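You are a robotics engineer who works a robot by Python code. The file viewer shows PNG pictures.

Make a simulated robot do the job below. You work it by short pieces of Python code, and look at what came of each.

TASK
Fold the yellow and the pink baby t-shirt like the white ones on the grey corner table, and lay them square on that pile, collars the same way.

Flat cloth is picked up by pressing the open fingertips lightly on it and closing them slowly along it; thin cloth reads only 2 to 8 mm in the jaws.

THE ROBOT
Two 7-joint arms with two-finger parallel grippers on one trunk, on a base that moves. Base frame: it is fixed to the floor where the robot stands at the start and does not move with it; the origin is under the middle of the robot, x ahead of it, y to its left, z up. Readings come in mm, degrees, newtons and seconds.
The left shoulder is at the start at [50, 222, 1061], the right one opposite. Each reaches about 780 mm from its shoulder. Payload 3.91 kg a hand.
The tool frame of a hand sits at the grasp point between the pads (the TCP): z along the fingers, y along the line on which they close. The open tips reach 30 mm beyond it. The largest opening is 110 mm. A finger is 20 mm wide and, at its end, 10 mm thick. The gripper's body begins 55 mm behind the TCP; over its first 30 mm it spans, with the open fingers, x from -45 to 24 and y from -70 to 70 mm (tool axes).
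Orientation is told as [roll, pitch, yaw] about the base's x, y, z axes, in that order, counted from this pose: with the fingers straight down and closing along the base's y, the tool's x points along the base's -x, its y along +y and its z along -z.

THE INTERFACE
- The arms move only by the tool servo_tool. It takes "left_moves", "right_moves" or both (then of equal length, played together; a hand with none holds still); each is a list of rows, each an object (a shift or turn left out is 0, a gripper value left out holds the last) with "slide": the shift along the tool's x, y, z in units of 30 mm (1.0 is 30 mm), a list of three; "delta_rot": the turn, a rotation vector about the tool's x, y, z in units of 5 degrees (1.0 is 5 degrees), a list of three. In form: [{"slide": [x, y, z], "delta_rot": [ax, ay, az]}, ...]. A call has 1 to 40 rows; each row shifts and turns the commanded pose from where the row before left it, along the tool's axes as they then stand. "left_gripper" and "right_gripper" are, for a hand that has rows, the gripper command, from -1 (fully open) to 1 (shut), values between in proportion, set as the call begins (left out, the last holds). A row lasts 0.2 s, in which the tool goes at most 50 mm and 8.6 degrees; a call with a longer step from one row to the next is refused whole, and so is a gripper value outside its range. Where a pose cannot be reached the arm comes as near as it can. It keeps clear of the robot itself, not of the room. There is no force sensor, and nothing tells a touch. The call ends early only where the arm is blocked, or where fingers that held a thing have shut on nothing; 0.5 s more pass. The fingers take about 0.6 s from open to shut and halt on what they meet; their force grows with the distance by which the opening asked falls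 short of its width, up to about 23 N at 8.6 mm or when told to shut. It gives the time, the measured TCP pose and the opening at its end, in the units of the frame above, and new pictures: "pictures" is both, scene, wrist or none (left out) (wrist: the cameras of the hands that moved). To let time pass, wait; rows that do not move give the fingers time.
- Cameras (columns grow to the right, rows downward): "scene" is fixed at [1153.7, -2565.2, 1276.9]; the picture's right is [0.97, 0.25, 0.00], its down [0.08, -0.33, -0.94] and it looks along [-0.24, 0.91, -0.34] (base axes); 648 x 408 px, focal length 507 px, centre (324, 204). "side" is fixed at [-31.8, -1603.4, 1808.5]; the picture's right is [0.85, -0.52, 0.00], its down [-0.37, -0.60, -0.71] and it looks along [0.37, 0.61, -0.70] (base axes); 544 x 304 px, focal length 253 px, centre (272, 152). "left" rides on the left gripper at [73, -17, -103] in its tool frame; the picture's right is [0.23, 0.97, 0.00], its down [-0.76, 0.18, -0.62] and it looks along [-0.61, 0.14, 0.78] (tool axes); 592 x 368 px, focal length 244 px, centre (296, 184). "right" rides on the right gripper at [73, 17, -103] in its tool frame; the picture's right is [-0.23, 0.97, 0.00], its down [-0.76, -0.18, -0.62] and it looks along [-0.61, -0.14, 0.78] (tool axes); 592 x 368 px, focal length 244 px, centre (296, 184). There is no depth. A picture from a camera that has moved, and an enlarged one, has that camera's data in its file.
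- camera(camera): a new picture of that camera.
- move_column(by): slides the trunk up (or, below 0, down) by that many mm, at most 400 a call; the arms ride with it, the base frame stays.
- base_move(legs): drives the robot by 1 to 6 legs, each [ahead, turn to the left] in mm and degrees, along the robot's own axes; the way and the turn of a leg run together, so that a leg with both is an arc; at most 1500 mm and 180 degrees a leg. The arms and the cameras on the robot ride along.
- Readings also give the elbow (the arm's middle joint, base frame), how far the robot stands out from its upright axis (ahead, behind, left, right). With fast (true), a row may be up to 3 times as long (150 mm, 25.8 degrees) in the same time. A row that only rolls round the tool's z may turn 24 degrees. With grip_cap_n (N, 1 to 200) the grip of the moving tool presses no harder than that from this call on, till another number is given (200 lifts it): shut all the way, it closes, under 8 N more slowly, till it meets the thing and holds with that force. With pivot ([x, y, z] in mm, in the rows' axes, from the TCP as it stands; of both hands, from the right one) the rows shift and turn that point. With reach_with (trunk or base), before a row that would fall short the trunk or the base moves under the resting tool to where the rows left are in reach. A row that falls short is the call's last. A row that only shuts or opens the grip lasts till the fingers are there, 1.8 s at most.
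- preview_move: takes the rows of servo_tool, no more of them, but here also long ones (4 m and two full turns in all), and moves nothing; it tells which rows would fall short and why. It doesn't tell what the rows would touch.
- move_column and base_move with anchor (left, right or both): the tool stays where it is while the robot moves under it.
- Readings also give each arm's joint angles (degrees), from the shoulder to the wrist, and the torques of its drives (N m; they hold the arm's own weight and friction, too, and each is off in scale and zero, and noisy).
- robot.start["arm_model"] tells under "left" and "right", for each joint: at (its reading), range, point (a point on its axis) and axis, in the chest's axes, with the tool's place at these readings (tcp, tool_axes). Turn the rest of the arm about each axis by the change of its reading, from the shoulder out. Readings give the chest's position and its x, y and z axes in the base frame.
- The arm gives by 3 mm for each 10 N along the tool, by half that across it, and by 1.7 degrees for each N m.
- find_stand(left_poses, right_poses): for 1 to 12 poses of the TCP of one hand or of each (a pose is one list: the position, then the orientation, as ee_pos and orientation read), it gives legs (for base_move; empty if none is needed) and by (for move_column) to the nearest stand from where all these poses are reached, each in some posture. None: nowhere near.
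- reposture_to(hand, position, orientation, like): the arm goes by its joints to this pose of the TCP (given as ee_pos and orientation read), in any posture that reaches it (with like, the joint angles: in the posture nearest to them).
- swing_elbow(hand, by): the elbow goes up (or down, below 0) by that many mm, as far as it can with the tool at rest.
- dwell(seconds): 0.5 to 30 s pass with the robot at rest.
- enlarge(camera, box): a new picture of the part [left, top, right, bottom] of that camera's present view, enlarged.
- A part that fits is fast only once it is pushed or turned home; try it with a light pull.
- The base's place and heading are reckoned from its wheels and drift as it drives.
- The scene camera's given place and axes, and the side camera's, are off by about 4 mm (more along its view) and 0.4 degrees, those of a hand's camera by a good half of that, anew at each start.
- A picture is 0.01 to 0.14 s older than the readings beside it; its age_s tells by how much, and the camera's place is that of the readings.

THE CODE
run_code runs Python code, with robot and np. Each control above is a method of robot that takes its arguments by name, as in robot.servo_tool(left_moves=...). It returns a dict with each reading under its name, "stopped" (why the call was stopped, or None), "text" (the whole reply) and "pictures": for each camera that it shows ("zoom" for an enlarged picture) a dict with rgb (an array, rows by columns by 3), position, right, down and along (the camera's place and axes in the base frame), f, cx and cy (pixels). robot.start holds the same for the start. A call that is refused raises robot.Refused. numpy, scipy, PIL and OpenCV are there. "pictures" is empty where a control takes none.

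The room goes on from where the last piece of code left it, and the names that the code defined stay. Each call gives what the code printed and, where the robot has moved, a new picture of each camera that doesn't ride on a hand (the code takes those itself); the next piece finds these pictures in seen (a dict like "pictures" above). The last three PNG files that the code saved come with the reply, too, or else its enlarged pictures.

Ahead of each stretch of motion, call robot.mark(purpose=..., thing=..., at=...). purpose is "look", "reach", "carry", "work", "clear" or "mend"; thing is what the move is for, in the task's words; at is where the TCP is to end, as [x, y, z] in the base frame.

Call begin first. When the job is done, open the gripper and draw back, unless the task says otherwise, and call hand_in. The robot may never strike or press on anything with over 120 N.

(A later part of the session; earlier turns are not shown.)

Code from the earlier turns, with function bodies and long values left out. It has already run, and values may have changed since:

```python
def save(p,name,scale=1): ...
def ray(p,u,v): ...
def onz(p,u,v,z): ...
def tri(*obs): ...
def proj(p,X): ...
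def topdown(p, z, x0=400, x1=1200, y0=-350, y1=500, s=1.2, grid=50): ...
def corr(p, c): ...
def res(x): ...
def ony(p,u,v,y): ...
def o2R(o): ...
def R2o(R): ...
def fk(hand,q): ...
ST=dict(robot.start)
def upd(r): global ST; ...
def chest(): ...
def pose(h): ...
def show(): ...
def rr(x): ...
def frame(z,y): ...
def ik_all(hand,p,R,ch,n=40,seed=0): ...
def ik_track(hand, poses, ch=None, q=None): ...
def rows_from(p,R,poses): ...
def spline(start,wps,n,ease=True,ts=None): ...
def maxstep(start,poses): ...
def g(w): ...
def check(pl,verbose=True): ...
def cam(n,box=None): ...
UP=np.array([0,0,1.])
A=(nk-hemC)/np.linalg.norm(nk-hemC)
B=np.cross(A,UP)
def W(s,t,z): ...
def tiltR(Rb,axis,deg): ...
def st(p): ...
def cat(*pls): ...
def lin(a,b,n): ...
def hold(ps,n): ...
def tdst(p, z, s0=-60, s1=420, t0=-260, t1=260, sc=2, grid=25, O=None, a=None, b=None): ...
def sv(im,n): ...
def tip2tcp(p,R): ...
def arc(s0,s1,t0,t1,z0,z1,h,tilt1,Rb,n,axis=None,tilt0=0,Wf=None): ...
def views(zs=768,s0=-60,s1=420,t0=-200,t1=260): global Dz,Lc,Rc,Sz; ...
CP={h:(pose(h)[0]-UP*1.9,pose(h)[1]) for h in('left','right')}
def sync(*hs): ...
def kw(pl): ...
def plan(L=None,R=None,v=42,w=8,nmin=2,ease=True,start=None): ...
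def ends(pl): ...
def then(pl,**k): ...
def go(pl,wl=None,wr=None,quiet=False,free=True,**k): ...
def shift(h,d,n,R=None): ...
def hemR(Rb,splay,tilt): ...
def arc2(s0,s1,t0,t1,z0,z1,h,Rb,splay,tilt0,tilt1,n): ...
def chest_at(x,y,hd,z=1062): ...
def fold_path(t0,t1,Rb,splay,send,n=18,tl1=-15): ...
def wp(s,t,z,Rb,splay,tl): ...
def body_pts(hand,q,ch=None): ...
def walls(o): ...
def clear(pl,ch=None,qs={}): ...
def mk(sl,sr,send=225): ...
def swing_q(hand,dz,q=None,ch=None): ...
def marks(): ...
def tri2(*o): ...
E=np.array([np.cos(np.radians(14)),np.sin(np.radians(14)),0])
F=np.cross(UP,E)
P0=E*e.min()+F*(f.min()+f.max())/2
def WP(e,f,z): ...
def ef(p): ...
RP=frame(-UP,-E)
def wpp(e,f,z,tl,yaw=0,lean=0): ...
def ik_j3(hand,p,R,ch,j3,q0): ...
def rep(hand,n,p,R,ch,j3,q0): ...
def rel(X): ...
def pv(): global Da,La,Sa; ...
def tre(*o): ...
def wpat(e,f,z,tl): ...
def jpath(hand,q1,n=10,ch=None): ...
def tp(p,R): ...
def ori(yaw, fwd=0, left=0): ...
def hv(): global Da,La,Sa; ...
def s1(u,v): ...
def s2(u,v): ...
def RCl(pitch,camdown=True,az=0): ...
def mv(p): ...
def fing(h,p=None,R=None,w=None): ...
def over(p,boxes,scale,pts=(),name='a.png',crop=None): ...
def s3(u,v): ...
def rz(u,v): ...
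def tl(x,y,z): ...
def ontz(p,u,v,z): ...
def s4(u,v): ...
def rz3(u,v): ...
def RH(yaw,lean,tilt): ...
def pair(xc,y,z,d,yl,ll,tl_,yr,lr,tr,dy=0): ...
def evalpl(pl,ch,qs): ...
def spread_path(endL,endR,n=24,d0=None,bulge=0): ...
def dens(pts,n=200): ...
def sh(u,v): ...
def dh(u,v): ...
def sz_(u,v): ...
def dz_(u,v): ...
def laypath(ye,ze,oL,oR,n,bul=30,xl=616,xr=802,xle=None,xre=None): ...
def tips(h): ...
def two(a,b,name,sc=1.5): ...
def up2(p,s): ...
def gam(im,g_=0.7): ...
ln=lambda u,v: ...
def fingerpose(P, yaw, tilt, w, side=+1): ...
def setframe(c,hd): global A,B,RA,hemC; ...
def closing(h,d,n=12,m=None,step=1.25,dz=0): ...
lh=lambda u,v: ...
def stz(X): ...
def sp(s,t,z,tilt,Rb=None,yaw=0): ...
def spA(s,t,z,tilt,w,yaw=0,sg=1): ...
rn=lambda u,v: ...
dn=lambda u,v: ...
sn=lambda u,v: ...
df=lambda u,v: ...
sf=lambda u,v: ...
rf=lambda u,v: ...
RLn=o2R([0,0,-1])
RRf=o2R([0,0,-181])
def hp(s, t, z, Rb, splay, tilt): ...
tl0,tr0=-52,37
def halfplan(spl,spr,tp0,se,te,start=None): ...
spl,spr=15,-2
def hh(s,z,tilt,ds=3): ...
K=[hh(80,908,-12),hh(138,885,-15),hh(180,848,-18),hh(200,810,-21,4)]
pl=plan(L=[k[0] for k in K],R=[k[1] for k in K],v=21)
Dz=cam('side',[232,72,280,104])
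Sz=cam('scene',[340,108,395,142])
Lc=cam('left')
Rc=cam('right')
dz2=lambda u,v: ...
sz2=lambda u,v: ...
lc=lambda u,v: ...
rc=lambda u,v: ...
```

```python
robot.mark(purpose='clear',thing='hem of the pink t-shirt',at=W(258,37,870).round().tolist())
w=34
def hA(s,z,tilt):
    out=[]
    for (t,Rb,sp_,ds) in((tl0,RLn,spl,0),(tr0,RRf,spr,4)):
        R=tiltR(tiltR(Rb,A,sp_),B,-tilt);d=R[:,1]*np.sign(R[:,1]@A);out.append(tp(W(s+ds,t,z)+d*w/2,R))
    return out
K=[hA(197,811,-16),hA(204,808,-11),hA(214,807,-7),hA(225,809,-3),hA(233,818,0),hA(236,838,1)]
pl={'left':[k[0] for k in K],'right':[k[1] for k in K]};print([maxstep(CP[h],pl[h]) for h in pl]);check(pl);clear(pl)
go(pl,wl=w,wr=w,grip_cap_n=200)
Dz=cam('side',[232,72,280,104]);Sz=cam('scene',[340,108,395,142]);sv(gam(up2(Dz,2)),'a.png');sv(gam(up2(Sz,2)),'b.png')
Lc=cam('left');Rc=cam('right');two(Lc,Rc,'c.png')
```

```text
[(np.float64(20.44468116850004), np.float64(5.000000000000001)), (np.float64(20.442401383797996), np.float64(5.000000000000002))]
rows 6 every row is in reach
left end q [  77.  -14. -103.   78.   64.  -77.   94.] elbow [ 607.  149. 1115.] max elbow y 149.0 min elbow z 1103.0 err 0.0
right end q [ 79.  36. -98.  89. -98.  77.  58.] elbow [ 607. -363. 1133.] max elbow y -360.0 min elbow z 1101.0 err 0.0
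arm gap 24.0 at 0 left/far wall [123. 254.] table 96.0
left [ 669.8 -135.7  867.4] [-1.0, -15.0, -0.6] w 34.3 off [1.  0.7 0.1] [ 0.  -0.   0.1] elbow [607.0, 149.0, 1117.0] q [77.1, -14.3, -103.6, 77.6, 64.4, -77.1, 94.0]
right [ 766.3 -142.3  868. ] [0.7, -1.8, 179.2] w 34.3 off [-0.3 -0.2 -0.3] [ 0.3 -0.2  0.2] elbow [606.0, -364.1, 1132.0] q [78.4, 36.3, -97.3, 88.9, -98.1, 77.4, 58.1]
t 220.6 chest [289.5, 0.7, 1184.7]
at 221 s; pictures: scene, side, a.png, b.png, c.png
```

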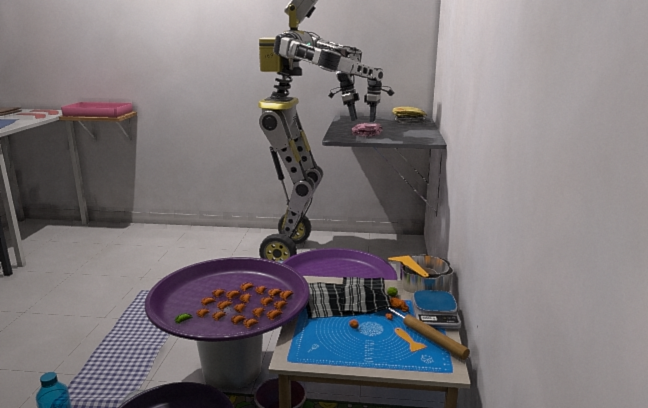

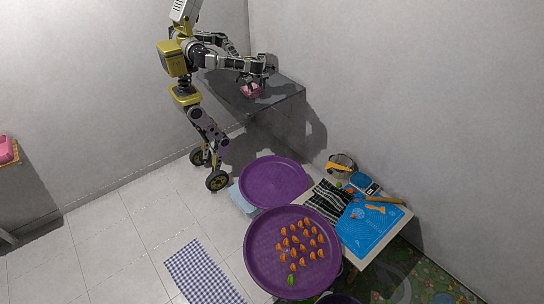

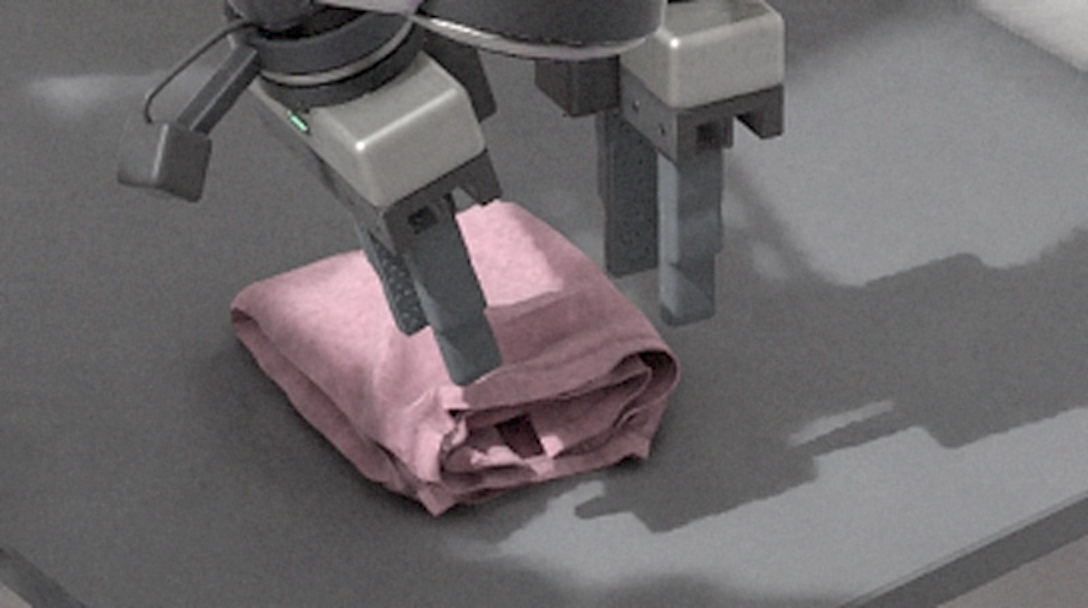

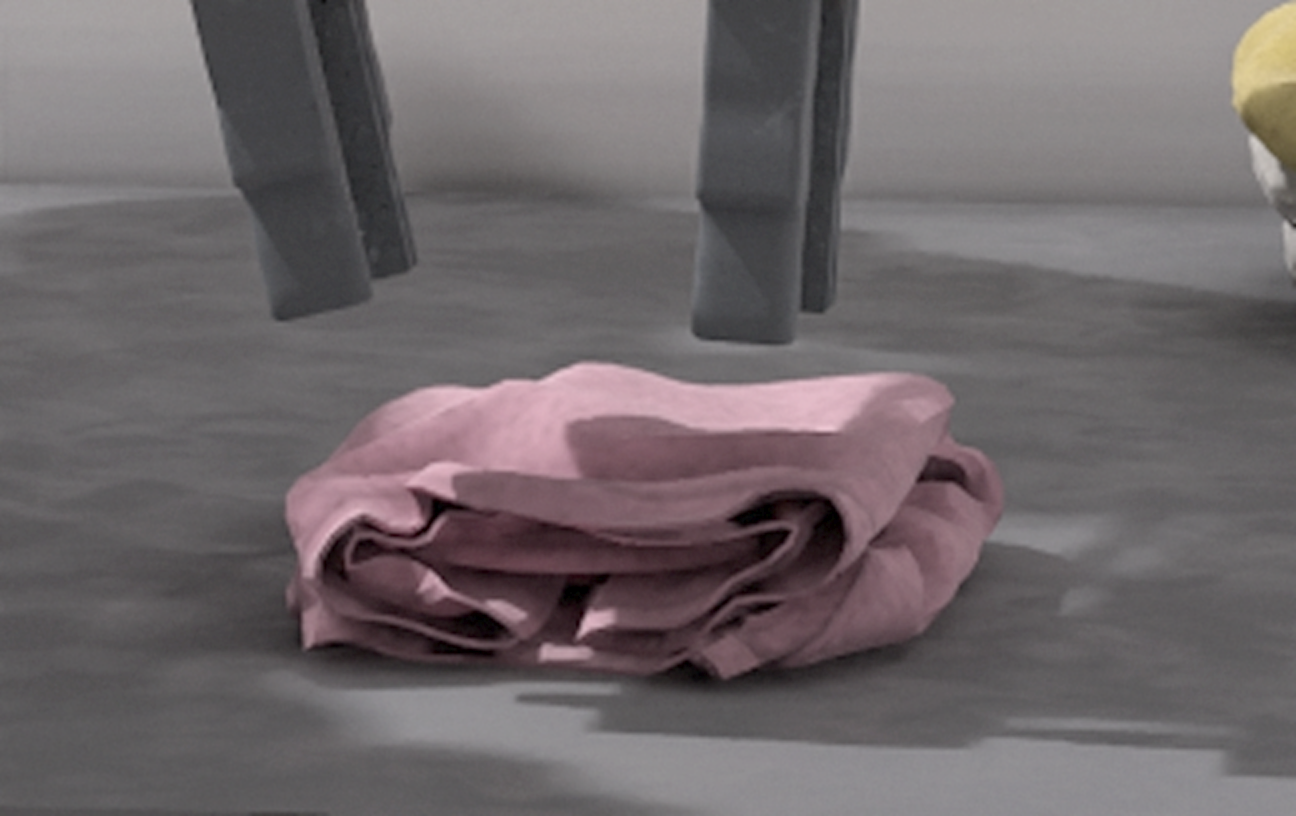

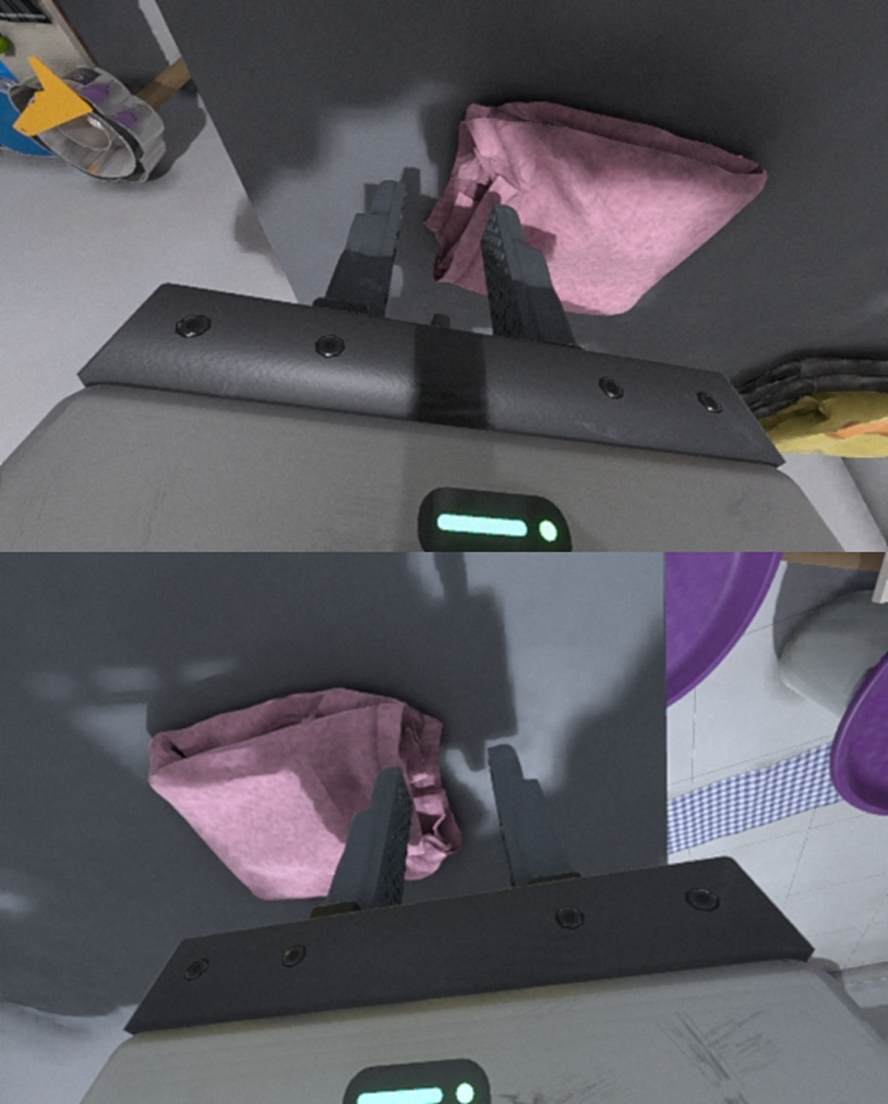

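```python
print(P0,E,F,np.round(R2o(RP),1))
dz2=lambda u,v:(Dz,u/2,v/2);sz2=lambda u,v:(Sz,u/2,v/2);lc=lambda u,v:(Lc,u/1.5,v/1.5);rc=lambda u,v:(Rc,u/1.5,(v-552)/1.5)
for k,o in[('colF',(dz2(648,458),sz2(724,678),rc(442,722))),('colN',(dz2(437,515),sz2(306,648),lc(468,104))),('noseN',(dz2(232,312),lc(766,177))),('noseF',(sz2(1000,495),rc(152,740))),('noseFtop',(dz2(498,203),sz2(945,385),rc(150,778))),('hemF',(dz2(665,352),sz2(835,500),rc(405,705))),('hemN',(dz2(440,478),sz2(305,575),lc(466,122)))]:
    X,e=tri(*o);print(k,stz(X),e)
Pz=cam('side',[232,50,268,72]);Ps=cam('scene',[385,100,435,130]);sv(gam(up2(Pz,2)),'b.png');sv(gam(up2(Ps,2)),'c.png')
sv(gam(np.hstack([tdst(Lc,785,40,280,-110,110,2.6,20),tdst(Rc,785,40,280,-110,110,2.6,20)])),'a.png')
```

```text
[812.72113643 324.10049247   0.        ] [0.97029573 0.2419219  0.        ] [-0.2419219   0.97029573  0.        ] [  0.   0. 104.]
colF [256.  30. 765.] [0.9, 2.0, 2.5]
colN [248.1 -58.8 763.5] [0.4, 0.4, 0.5]
noseN [ 76.5 -65.7 768.7] [1.1, 1.1]
noseF [ 92.5  60.1 773.2] [1.7, 1.7]
noseFtop [ 97.6  47.8 797.1] [0.8, 1.8, 1.3]
hemF [241.3  51.  798.6] [3.1, 0.6, 3.5]
hemN [248.8 -58.  779.7] [1.1, 1.5, 0.5]
at 221 s; pictures: b.png, c.png, a.png
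```

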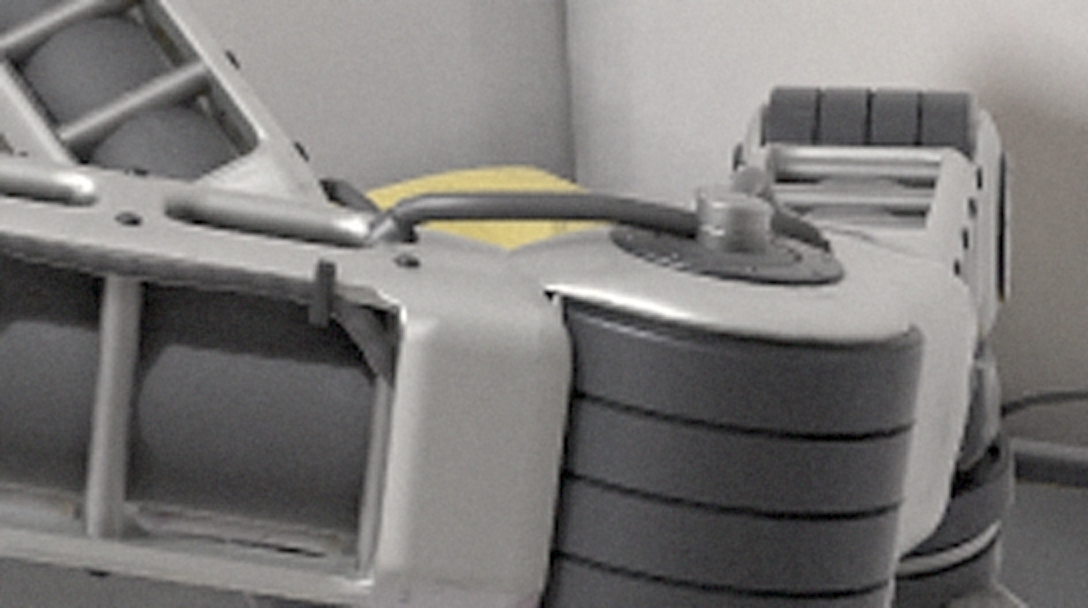

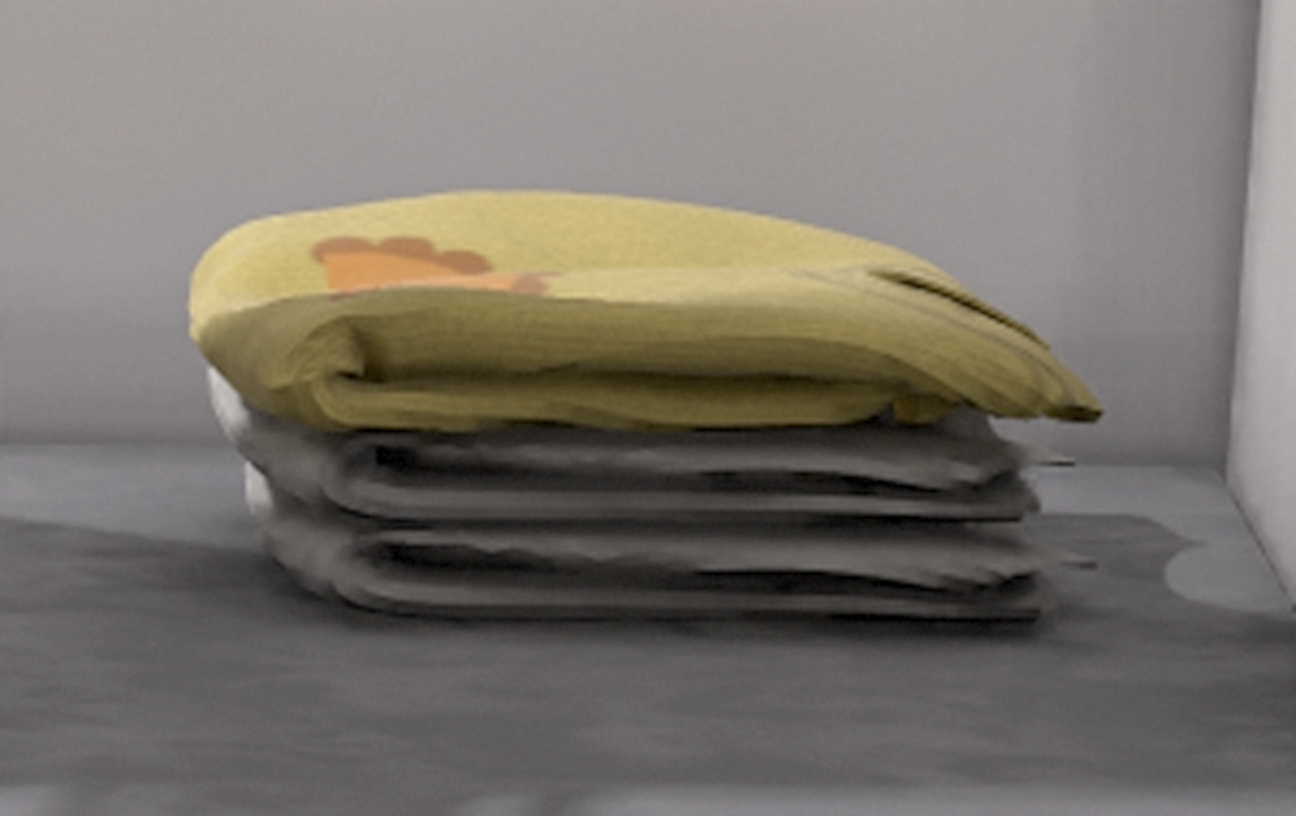

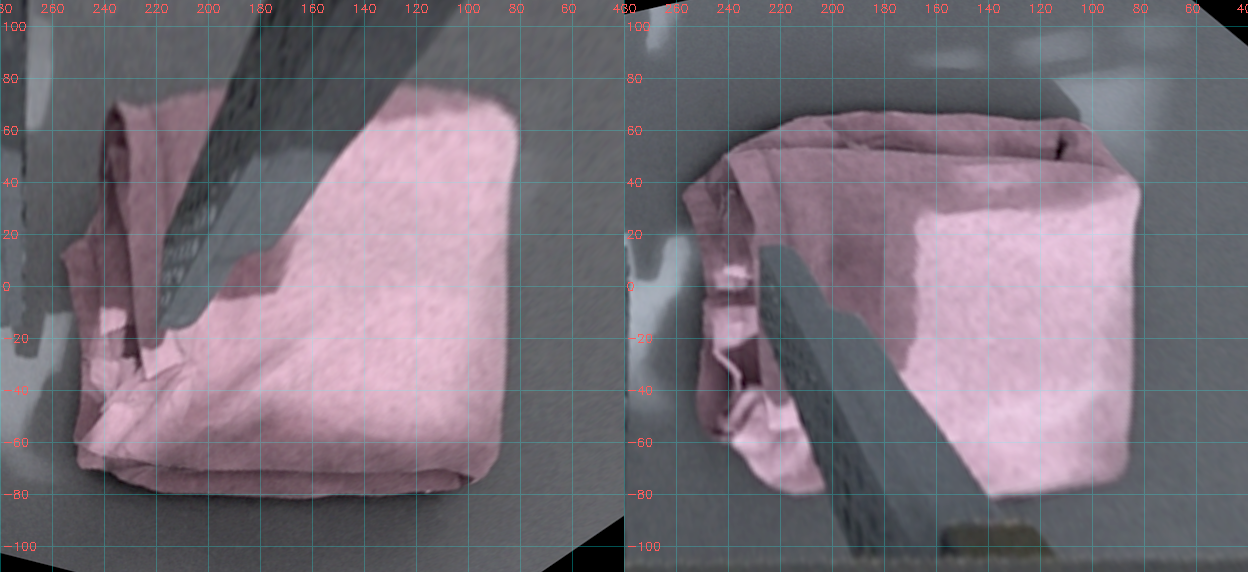

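```python
RP2=o2R([0,0,-76])
def wq(e,f,z,tl,yaw=0,lean=0):
    R=tiltR(tiltR(tiltR(RP2,F,-tl),E,lean),UP,yaw);return (tip2tcp(WP(e,f,z),R),R)
print(wq(0,0,0,44)[1].round(2))
def pk(s,z,tilt,t=-7.5): return hp(s,t,z,RLn,0,tilt)
Rrest=tp([690,-270,900],ori(-150,fwd=8))
pA=plan(L=[hp(170,-30,845,RLn,7,6),pk(94.6,815,13)],R=[Rrest]);check(pA);clear(pA)
pB=then(pA,L=[pk(94.6,767.7,13)],R=[Rrest]);pB=then(pB,L=[pk(112,800,14),pk(135,880,0),pk(140,950,-12)],R=[Rrest])
def trk(ps,q=None,ch=None,lab=''):
    o=ik_track('left',ps,ch,q);W_=np.array([walls(body_pts('left',x[0],ch)) for x in o]);tb=min((body_pts('left',x[0],ch)[:-4,2]-body_pts('left',x[0],ch)[:-4,3]).min() for x in o)
    Q=np.array([x[0] for x in o])
    print(lab,'err',max(x[2] for x in o).round(1),'walls',W_.min(0).round(),'at',W_.argmin(0),'low',round(tb),'maxdq',np.abs(np.diff(Q,axis=0)).max().round(),'q end',o[-1][0].round(),'elbow',o[-1][1].round())
    return o[-1][0]
q1=trk(pB['left'],lab='pick')
lay=[wq(190,0,985,35),wq(190,0,962,35),wq(160,0,955,38),wq(125,0,945,42),wq(95,0,930,46),wq(62,0,903,50),wq(40,0,877,53),wq(28,0,855,54),wq(20,0,845,54),wq(-50,-8,925,45)]
carry=spline(pB['left'][-1],[tp([850,140,1000],tiltR(wq(0,0,0,28)[1],UP,35)),lay[0]],14)
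q2=trk(carry,q1,lab='carry')
ls=sum([lin(a,b,2) for a,b in zip(lay[:-1],lay[1:])],[])
for sw in(0,60,120,-100,-160):
    q=swing_q('left',sw,q2) if sw else q2
    print(sw,q.round(),(chest()[1]@fk('left',q)[2][3]+chest()[0]).round());trk(ls,q,lab='   lay')
```

```text
[[-0.24  0.7   0.67]
 [ 0.97  0.17  0.17]
 [ 0.    0.69 -0.72]]
rows 6 every row is in reach
left end q [ 73.  19. -97.  86.  80. -65.  64.] elbow [ 597.  319. 1098.] max elbow y 319.0 min elbow z 1098.0 err 0.0
right end q [  85.   72.  -99.  122. -105.   75.   26.] elbow [ 478. -488. 1172.] max elbow y -382.0 min elbow z 1138.0 err 0.0
arm gap 12.0 at 2 left/far wall [ 69. 267.] table 112.0
pick err 0.0 walls [ 69. 315.] at [5 6] low 827 maxdq 8.0 q end [ 91.  -4. -95.  73.  89. -97.  73.] elbow [ 624.  200. 1189.]
carry err 0.0 walls [11. 33.] at [11 13] low 1010 maxdq 12.0 q end [  92.   29. -100.   43.   81.  -53.  -60.] elbow [ 588.  369. 1189.]
0 [  92.   29. -100.   43.   81.  -53.  -60.] [ 588.  369. 1189.]
   lay err 0.0 walls [-124.   33.] at [17  0] low 834 maxdq 12.0 q end [  83.   65. -104.  124.   28.  -67.   -1.] elbow [ 456.  493. 1161.]
60 [ 106.   21. -147.   43.  125.  -38.  -65.] [ 597.  337. 1246.]
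   lay err 0.0 walls [-97.  33.] at [17  1] low 834 maxdq 16.0 q end [ 112.   55. -140.  124.   29.  -58.   17.] elbow [ 488.  471. 1240.]
120 [ 108.   22. -147.   47.  122.  -36.  -61.] [ 593.  343. 1253.]
   lay err 0.0 walls [-97.  33.] at [17  1] low 834 maxdq 16.0 q end [ 112.   55. -140.  124.   29.  -58.   17.] elbow [ 488.  471. 1240.]
-100 [ 67.  13. -10.  43.  11. -74. -82.] [ 598.  305. 1089.]
   lay err 0.0 walls [39. 33.] at [17  0] low 834 maxdq 16.0 q end [ 10.  18.  -5. 124.   4. -89. -68.] elbow [389. 319. 908.]
-160 [ 64.   8.   4.  48.  -1. -76. -88.] [ 597.  282. 1071.]
   lay err 0.0 walls [53. 33.] at [1 1] low 832 maxdq 17.0 q end [ 10.   1.   5. 124.  -4. -89. -85.] elbow [396. 238. 895.]
at 221 s; pictures: scene, side
```

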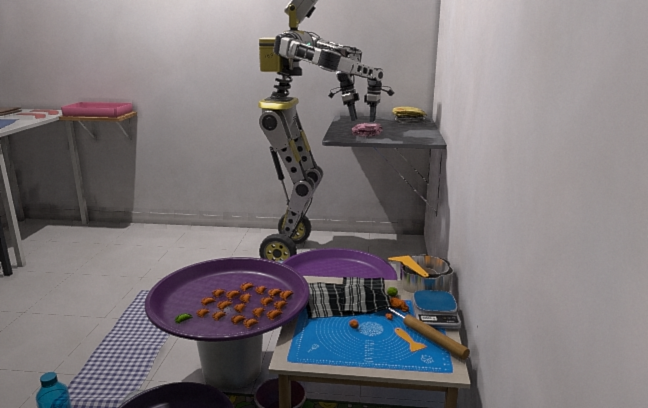

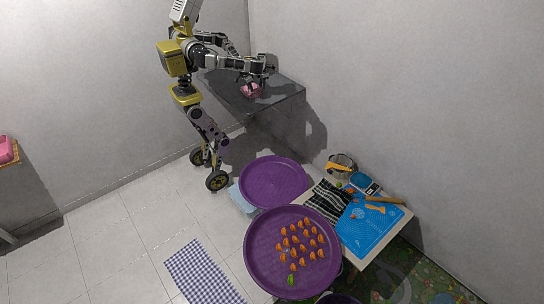

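```python
Cside=np.array([-31.8,-1603.4,1808.5])
def vis(h,q):
    b=body_pts(h,q);m=1e9
    for X in[WP(0,-75,770),WP(175,-75,770),WP(0,75,860),WP(175,75,860),WP(90,0,860)]:
        d=(X-Cside)/np.linalg.norm(X-Cside);m=min(m,(np.linalg.norm(np.cross(b[:,:3]-Cside,d),axis=1)-b[:,3]).min())
    return round(m)
for P,o in[([690,-300,870],(-160,30)),([650,-330,850],(-150,35)),([700,-340,850],(-150,40)),([620,-300,840],(-140,25))]:
    Rrest=tp(P,ori(o[0],fwd=o[1]))
    pA=plan(L=[hp(185,-48,846,RLn,12,4),pk(94.6,815,13)],R=[tp([775,-215,850],ori(-176,fwd=6)),Rrest]);check(pA);clear(pA)
    print('vis',vis('right',ik_track('right',pA['right'])[-1][0]))
```

```text
rows 7 every row is in reach
left end q [ 74.  19. -97.  86.  81. -65.  64.] elbow [ 598.  319. 1101.] max elbow y 319.0 min elbow z 1101.0 err 0.0
right end q [  74.   85. -104.  133. -142.   56.   50.] elbow [ 413. -510. 1167.] max elbow y -383.0 min elbow z 1136.0 err 0.0
arm gap 43.0 at 0 left/far wall [ 69. 258.] table 112.0
vis -26
rows 9 every row is in reach
left end q [ 74.  19. -98.  86.  81. -65.  64.] elbow [ 598.  319. 1101.] max elbow y 319.0 min elbow z 1101.0 err 0.0
right end q [  69.   94. -111.  136. -162.   46.   48.] elbow [ 362. -516. 1180.] max elbow y -382.0 min elbow z 1136.0 err 0.0
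arm gap 38.0 at 0 left/far wall [ 69. 258.] table 112.0
vis 31
rows 10 every row is in reach
left end q [ 74.  19. -98.  86.  81. -65.  64.] elbow [ 598.  319. 1101.] max elbow y 319.0 min elbow z 1101.0 err 0.0
right end q [  63.   90. -103.  128. -164.   42.   50.] elbow [ 386. -514. 1171.] max elbow y -380.0 min elbow z 1135.0 err 0.7
arm gap 34.0 at 0 left/far wall [ 69. 258.] table 112.0
vis 22
rows 9 every row is in reach
left end q [ 74.  19. -98.  86.  81. -65.  64.] elbow [ 598.  319. 1101.] max elbow y 319.0 min elbow z 1101.0 err 0.0
right end q [  70.   90. -111.  139. -150.   55.   34.] elbow [ 386. -514. 1171.] max elbow y -383.0 min elbow z 1136.0 err 0.0
arm gap 39.0 at 0 left/far wall [ 69. 258.] table 112.0
vis 20
at 221 s; pictures: scene, side
```

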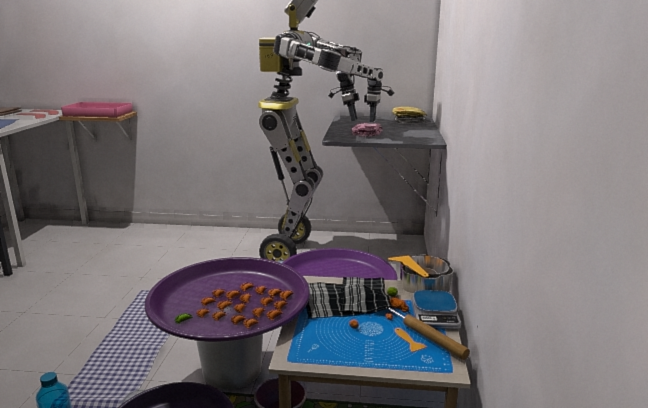

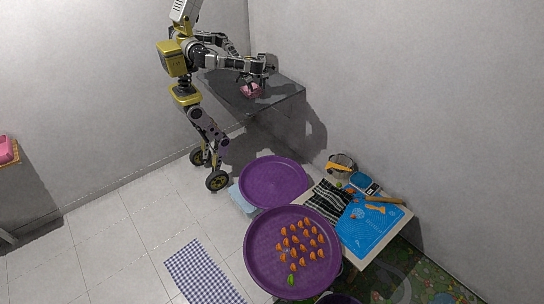

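```python
Rrest=tp([620,-300,850],ori(-140,fwd=25))
Lp=pk(95,767.7,13)
robot.mark(purpose='reach',thing='folded pink t-shirt',at=Lp[0].round().tolist())
pA=plan(L=[hp(185,-48,846,RLn,12,4),pk(93,822,13)],R=[tp([775,-215,852],ori(-176,fwd=6)),Rrest]);clear(pA)
go(pA,wl=51,wr=60)
print(walls(body_pts('left',ST['left_joint angles'])))
Lc=cam('left');over(Lc,[(b,'lime') for b in fing('left',*Lp)],2,name='a.png')
Dz=cam('side',[232,72,280,104]);sv(gam(up2(Dz,2)),'b.png')
sv(gam(np.hstack([tdst(Lc,780,40,280,-110,110,2.6,20),tdst(Dz,800,40,280,-110,110,2.6,20)])),'c.png')
```

```text
arm gap 38.0 at 0 left/far wall [ 66. 258.] table 119.0
left [724.4  29.1 851.2] [-13.1, 0.1, -1.0] w 51.3 off [ 0.4  0.2 -0. ] [-0.1  0.1  0. ] elbow [598.0, 322.0, 1104.0] q [74.3, 19.6, -96.9, 87.2, 81.4, -65.6, 64.0]
right [ 607.4 -299.6  878. ] [16.5, 19.0, -137.5] w 60.3 off [0.1 0.4 0.8] [ 0.2  0.  -0.2] elbow [379.0, -515.0, 1173.0] q [71.2, 91.0, -109.1, 140.6, -146.7, 56.1, 32.1]
t 222.8 chest [289.5, 0.6, 1183.8]
(np.float64(66.3081742589246), np.float64(314.5017158437183))
at 223 s; pictures: scene, side, a.png, b.png, c.png
```

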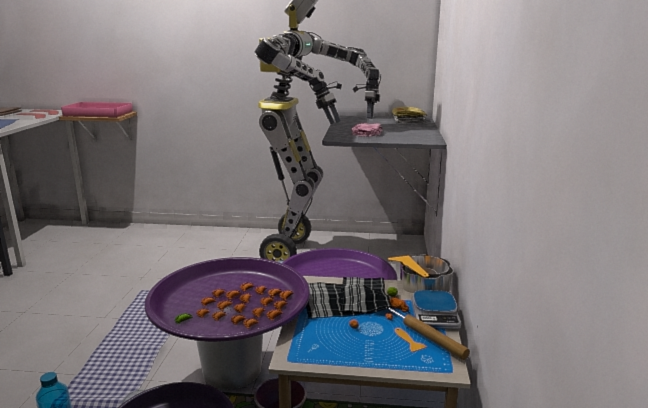

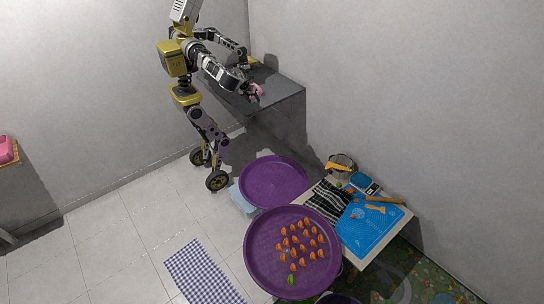

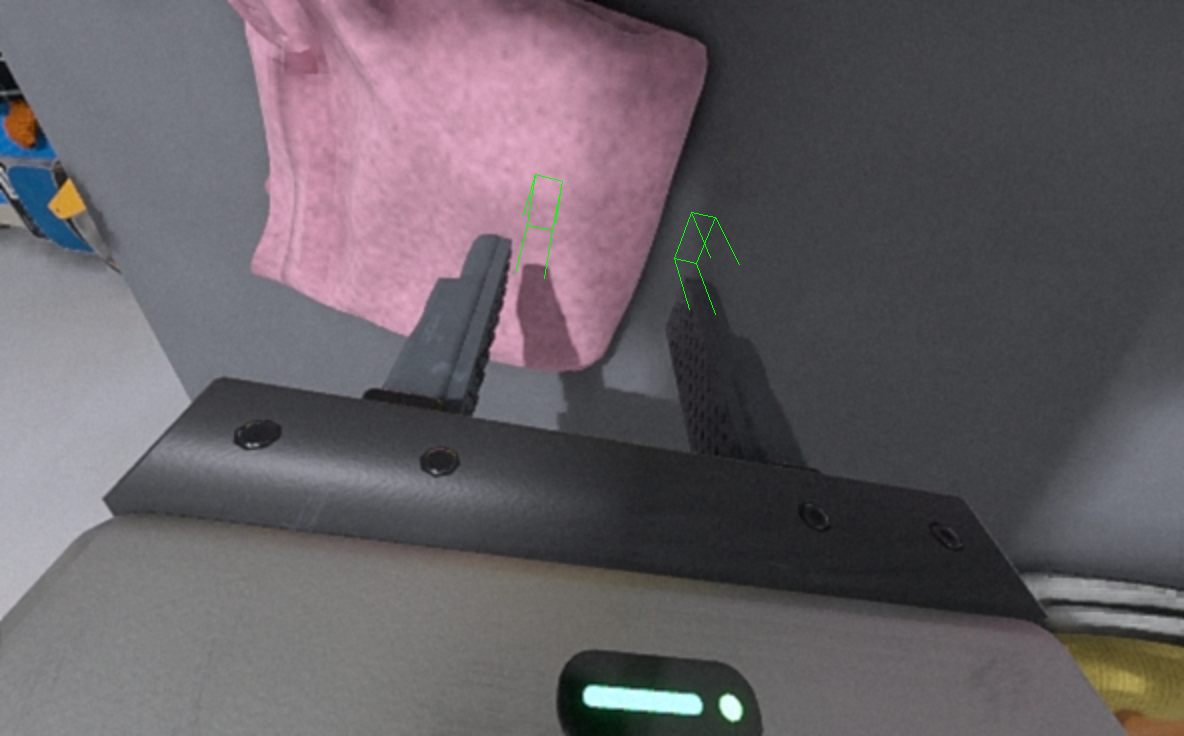

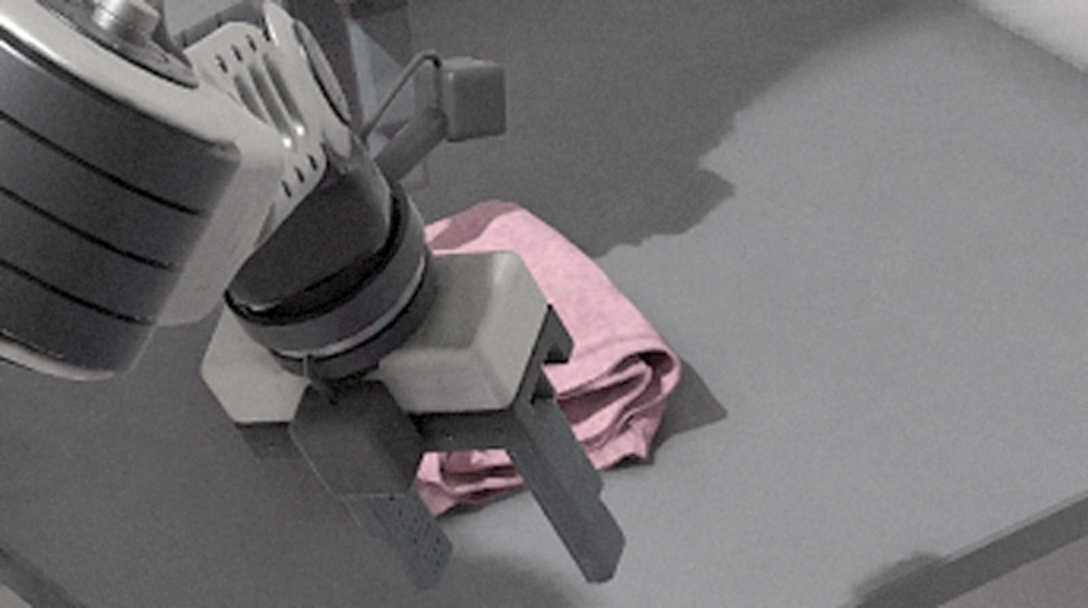

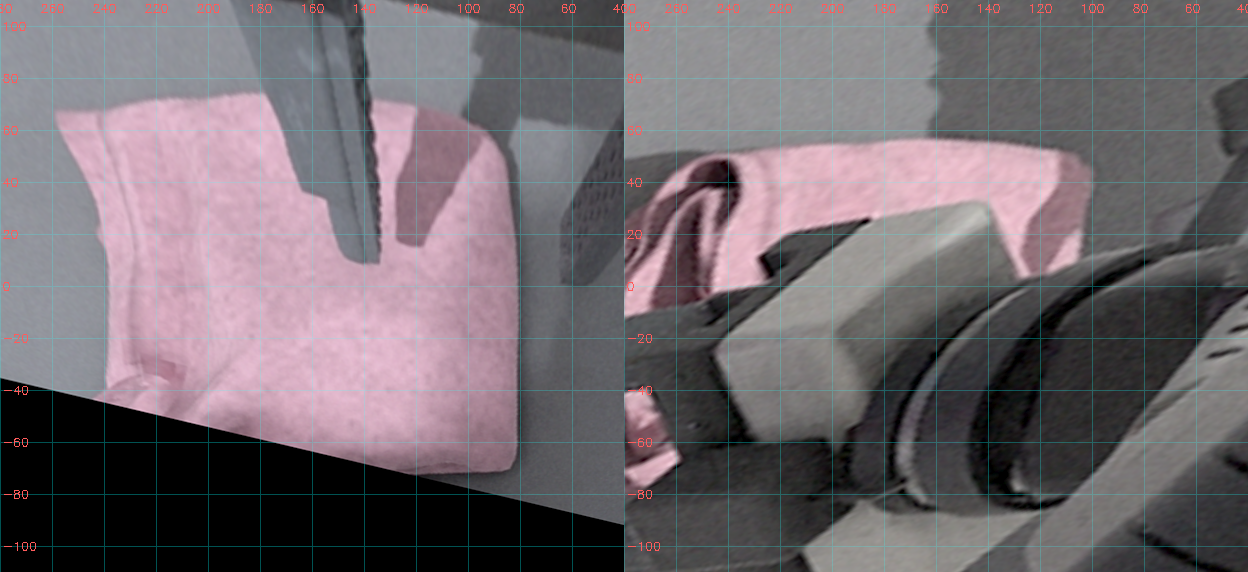

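```python
pl={'left':spline(CP['left'],[Lp],5)};clear(pl)
go(pl,free=False)
Lh=cam('left',[190,60,420,230]);sv(gam(up2(Lh,2)),'a.png')
n=15;ps=[]
for i in range(1,n+1):
    u=min(i,13)/13;w_=51-39*u;tl_=13+6*u
    ps.append(pk(95+15.5*u,761.3+(w_/2+10)*np.sin(np.radians(tl_))-1.3,tl_))
go({'left':ps},wl=0,grip_cap_n=7,free=False)
Lh=cam('left',[150,30,450,240]);sv(gam(up2(Lh,2)),'b.png')
Sz=cam('scene',[340,108,395,142]);sv(gam(up2(Sz,2)),'c.png')
```

```text
arm gap 242.0 at 0 left/far wall [ 68. 315.] table 65.0
left [723.2  26.4 797.6] [-13.0, 0.1, -1.0] w 51.3 off [-0.8 -0.5  0.7] [0.  0.1 0. ] elbow [593.0, 308.0, 1078.0] q [69.3, 16.9, -99.8, 80.7, 78.7, -60.2, 61.6]
t 224.0 chest [289.4, 0.7, 1184.3]
left [723.8  14.6 796.1] [-19.2, -0.1, -0.9] w 15.9 off [0.1 0.2 2.5] [-0.2 -0.1  0.1] elbow [587.0, 313.0, 1068.0] q [66.8, 18.0, -97.3, 80.4, 80.1, -55.9, 58.2]
t 227.3 chest [289.1, 0.8, 1184.2]
at 228 s; pictures: scene, side, a.png, b.png, c.png
```

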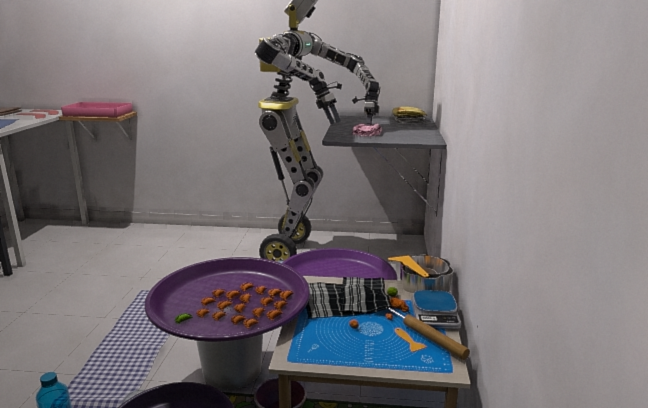

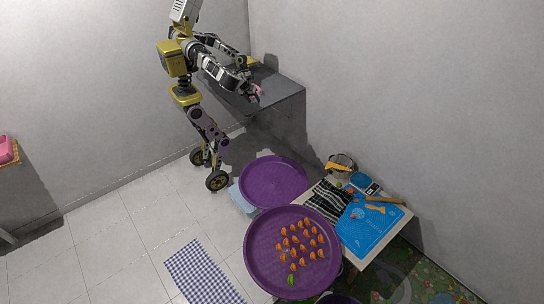

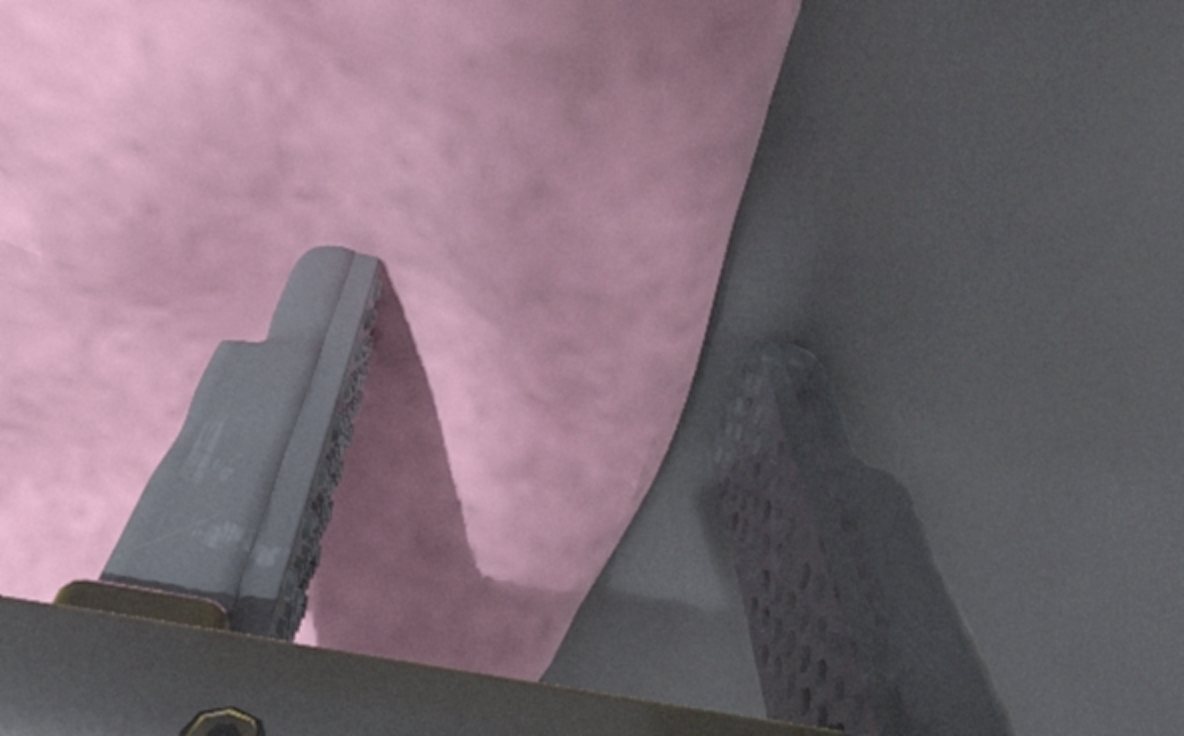

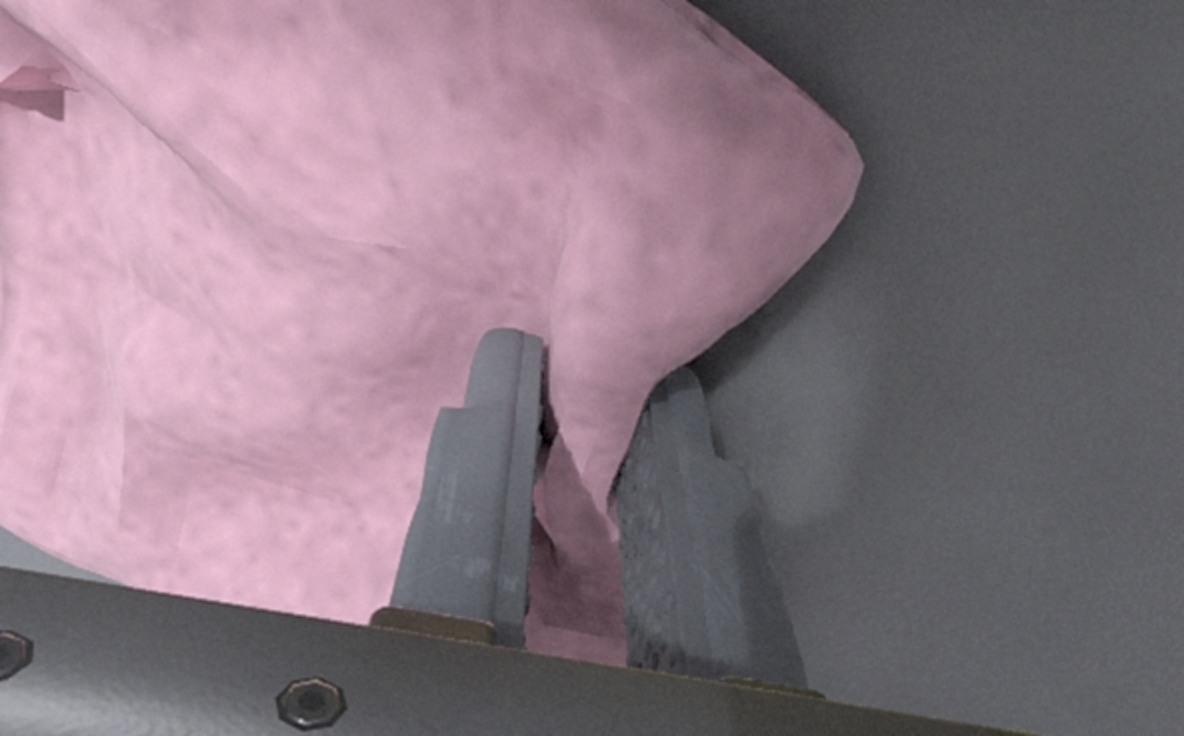

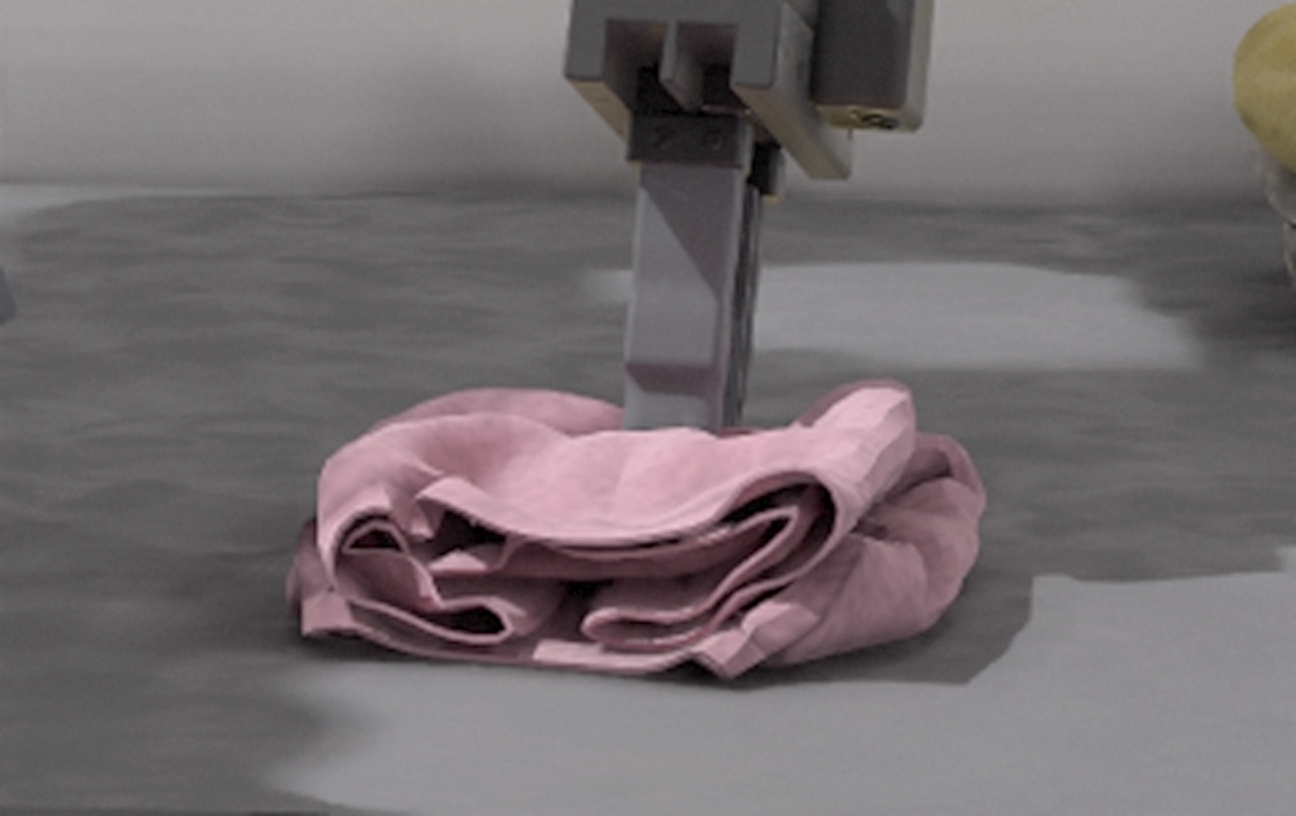

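```python
robot.mark(purpose='carry',thing='folded pink t-shirt',at=wq(20,0,845,54)[0].round().tolist())
a={'left':[pk(110.5,767,19),pk(111,770,19)]}
pl=then(a,L=[pk(114,805,13),pk(132,880,0),pk(135,955,-14)],v=20);check(pl);clear(pl)
go(pl,grip_cap_n=18)
Sz=cam('scene',[330,78,410,142]);sv(gam(up2(Sz,2)),'a.png')
Dz=cam('side',[222,50,292,106]);sv(gam(up2(Dz,2)),'b.png')
Lc=cam('left');Rc=cam('right');two(Lc,Rc,'c.png')
```

```text
rows 15 every row is in reach
left end q [ 93.  -5. -97.  73.  90. -98.  73.] elbow [ 623.  197. 1195.] max elbow y 313.0 min elbow z 1068.0 err 0.0
arm gap 155.0 at 14 left/far wall [ 74. 315.] table 56.0
left [722.1 -28.3 984.2] [14.1, -0.1, -1.2] w 8.3 off [-0.9 -1.2  0.1] [ 0.1 -0.1 -0.2] elbow [624.1, 196.0, 1196.0] q [92.8, -5.0, -96.7, 72.8, 90.5, -97.6, 73.0]
t 231.4 chest [289.5, 0.7, 1184.1]
at 233 s; pictures: scene, side, a.png, b.png, c.png
```

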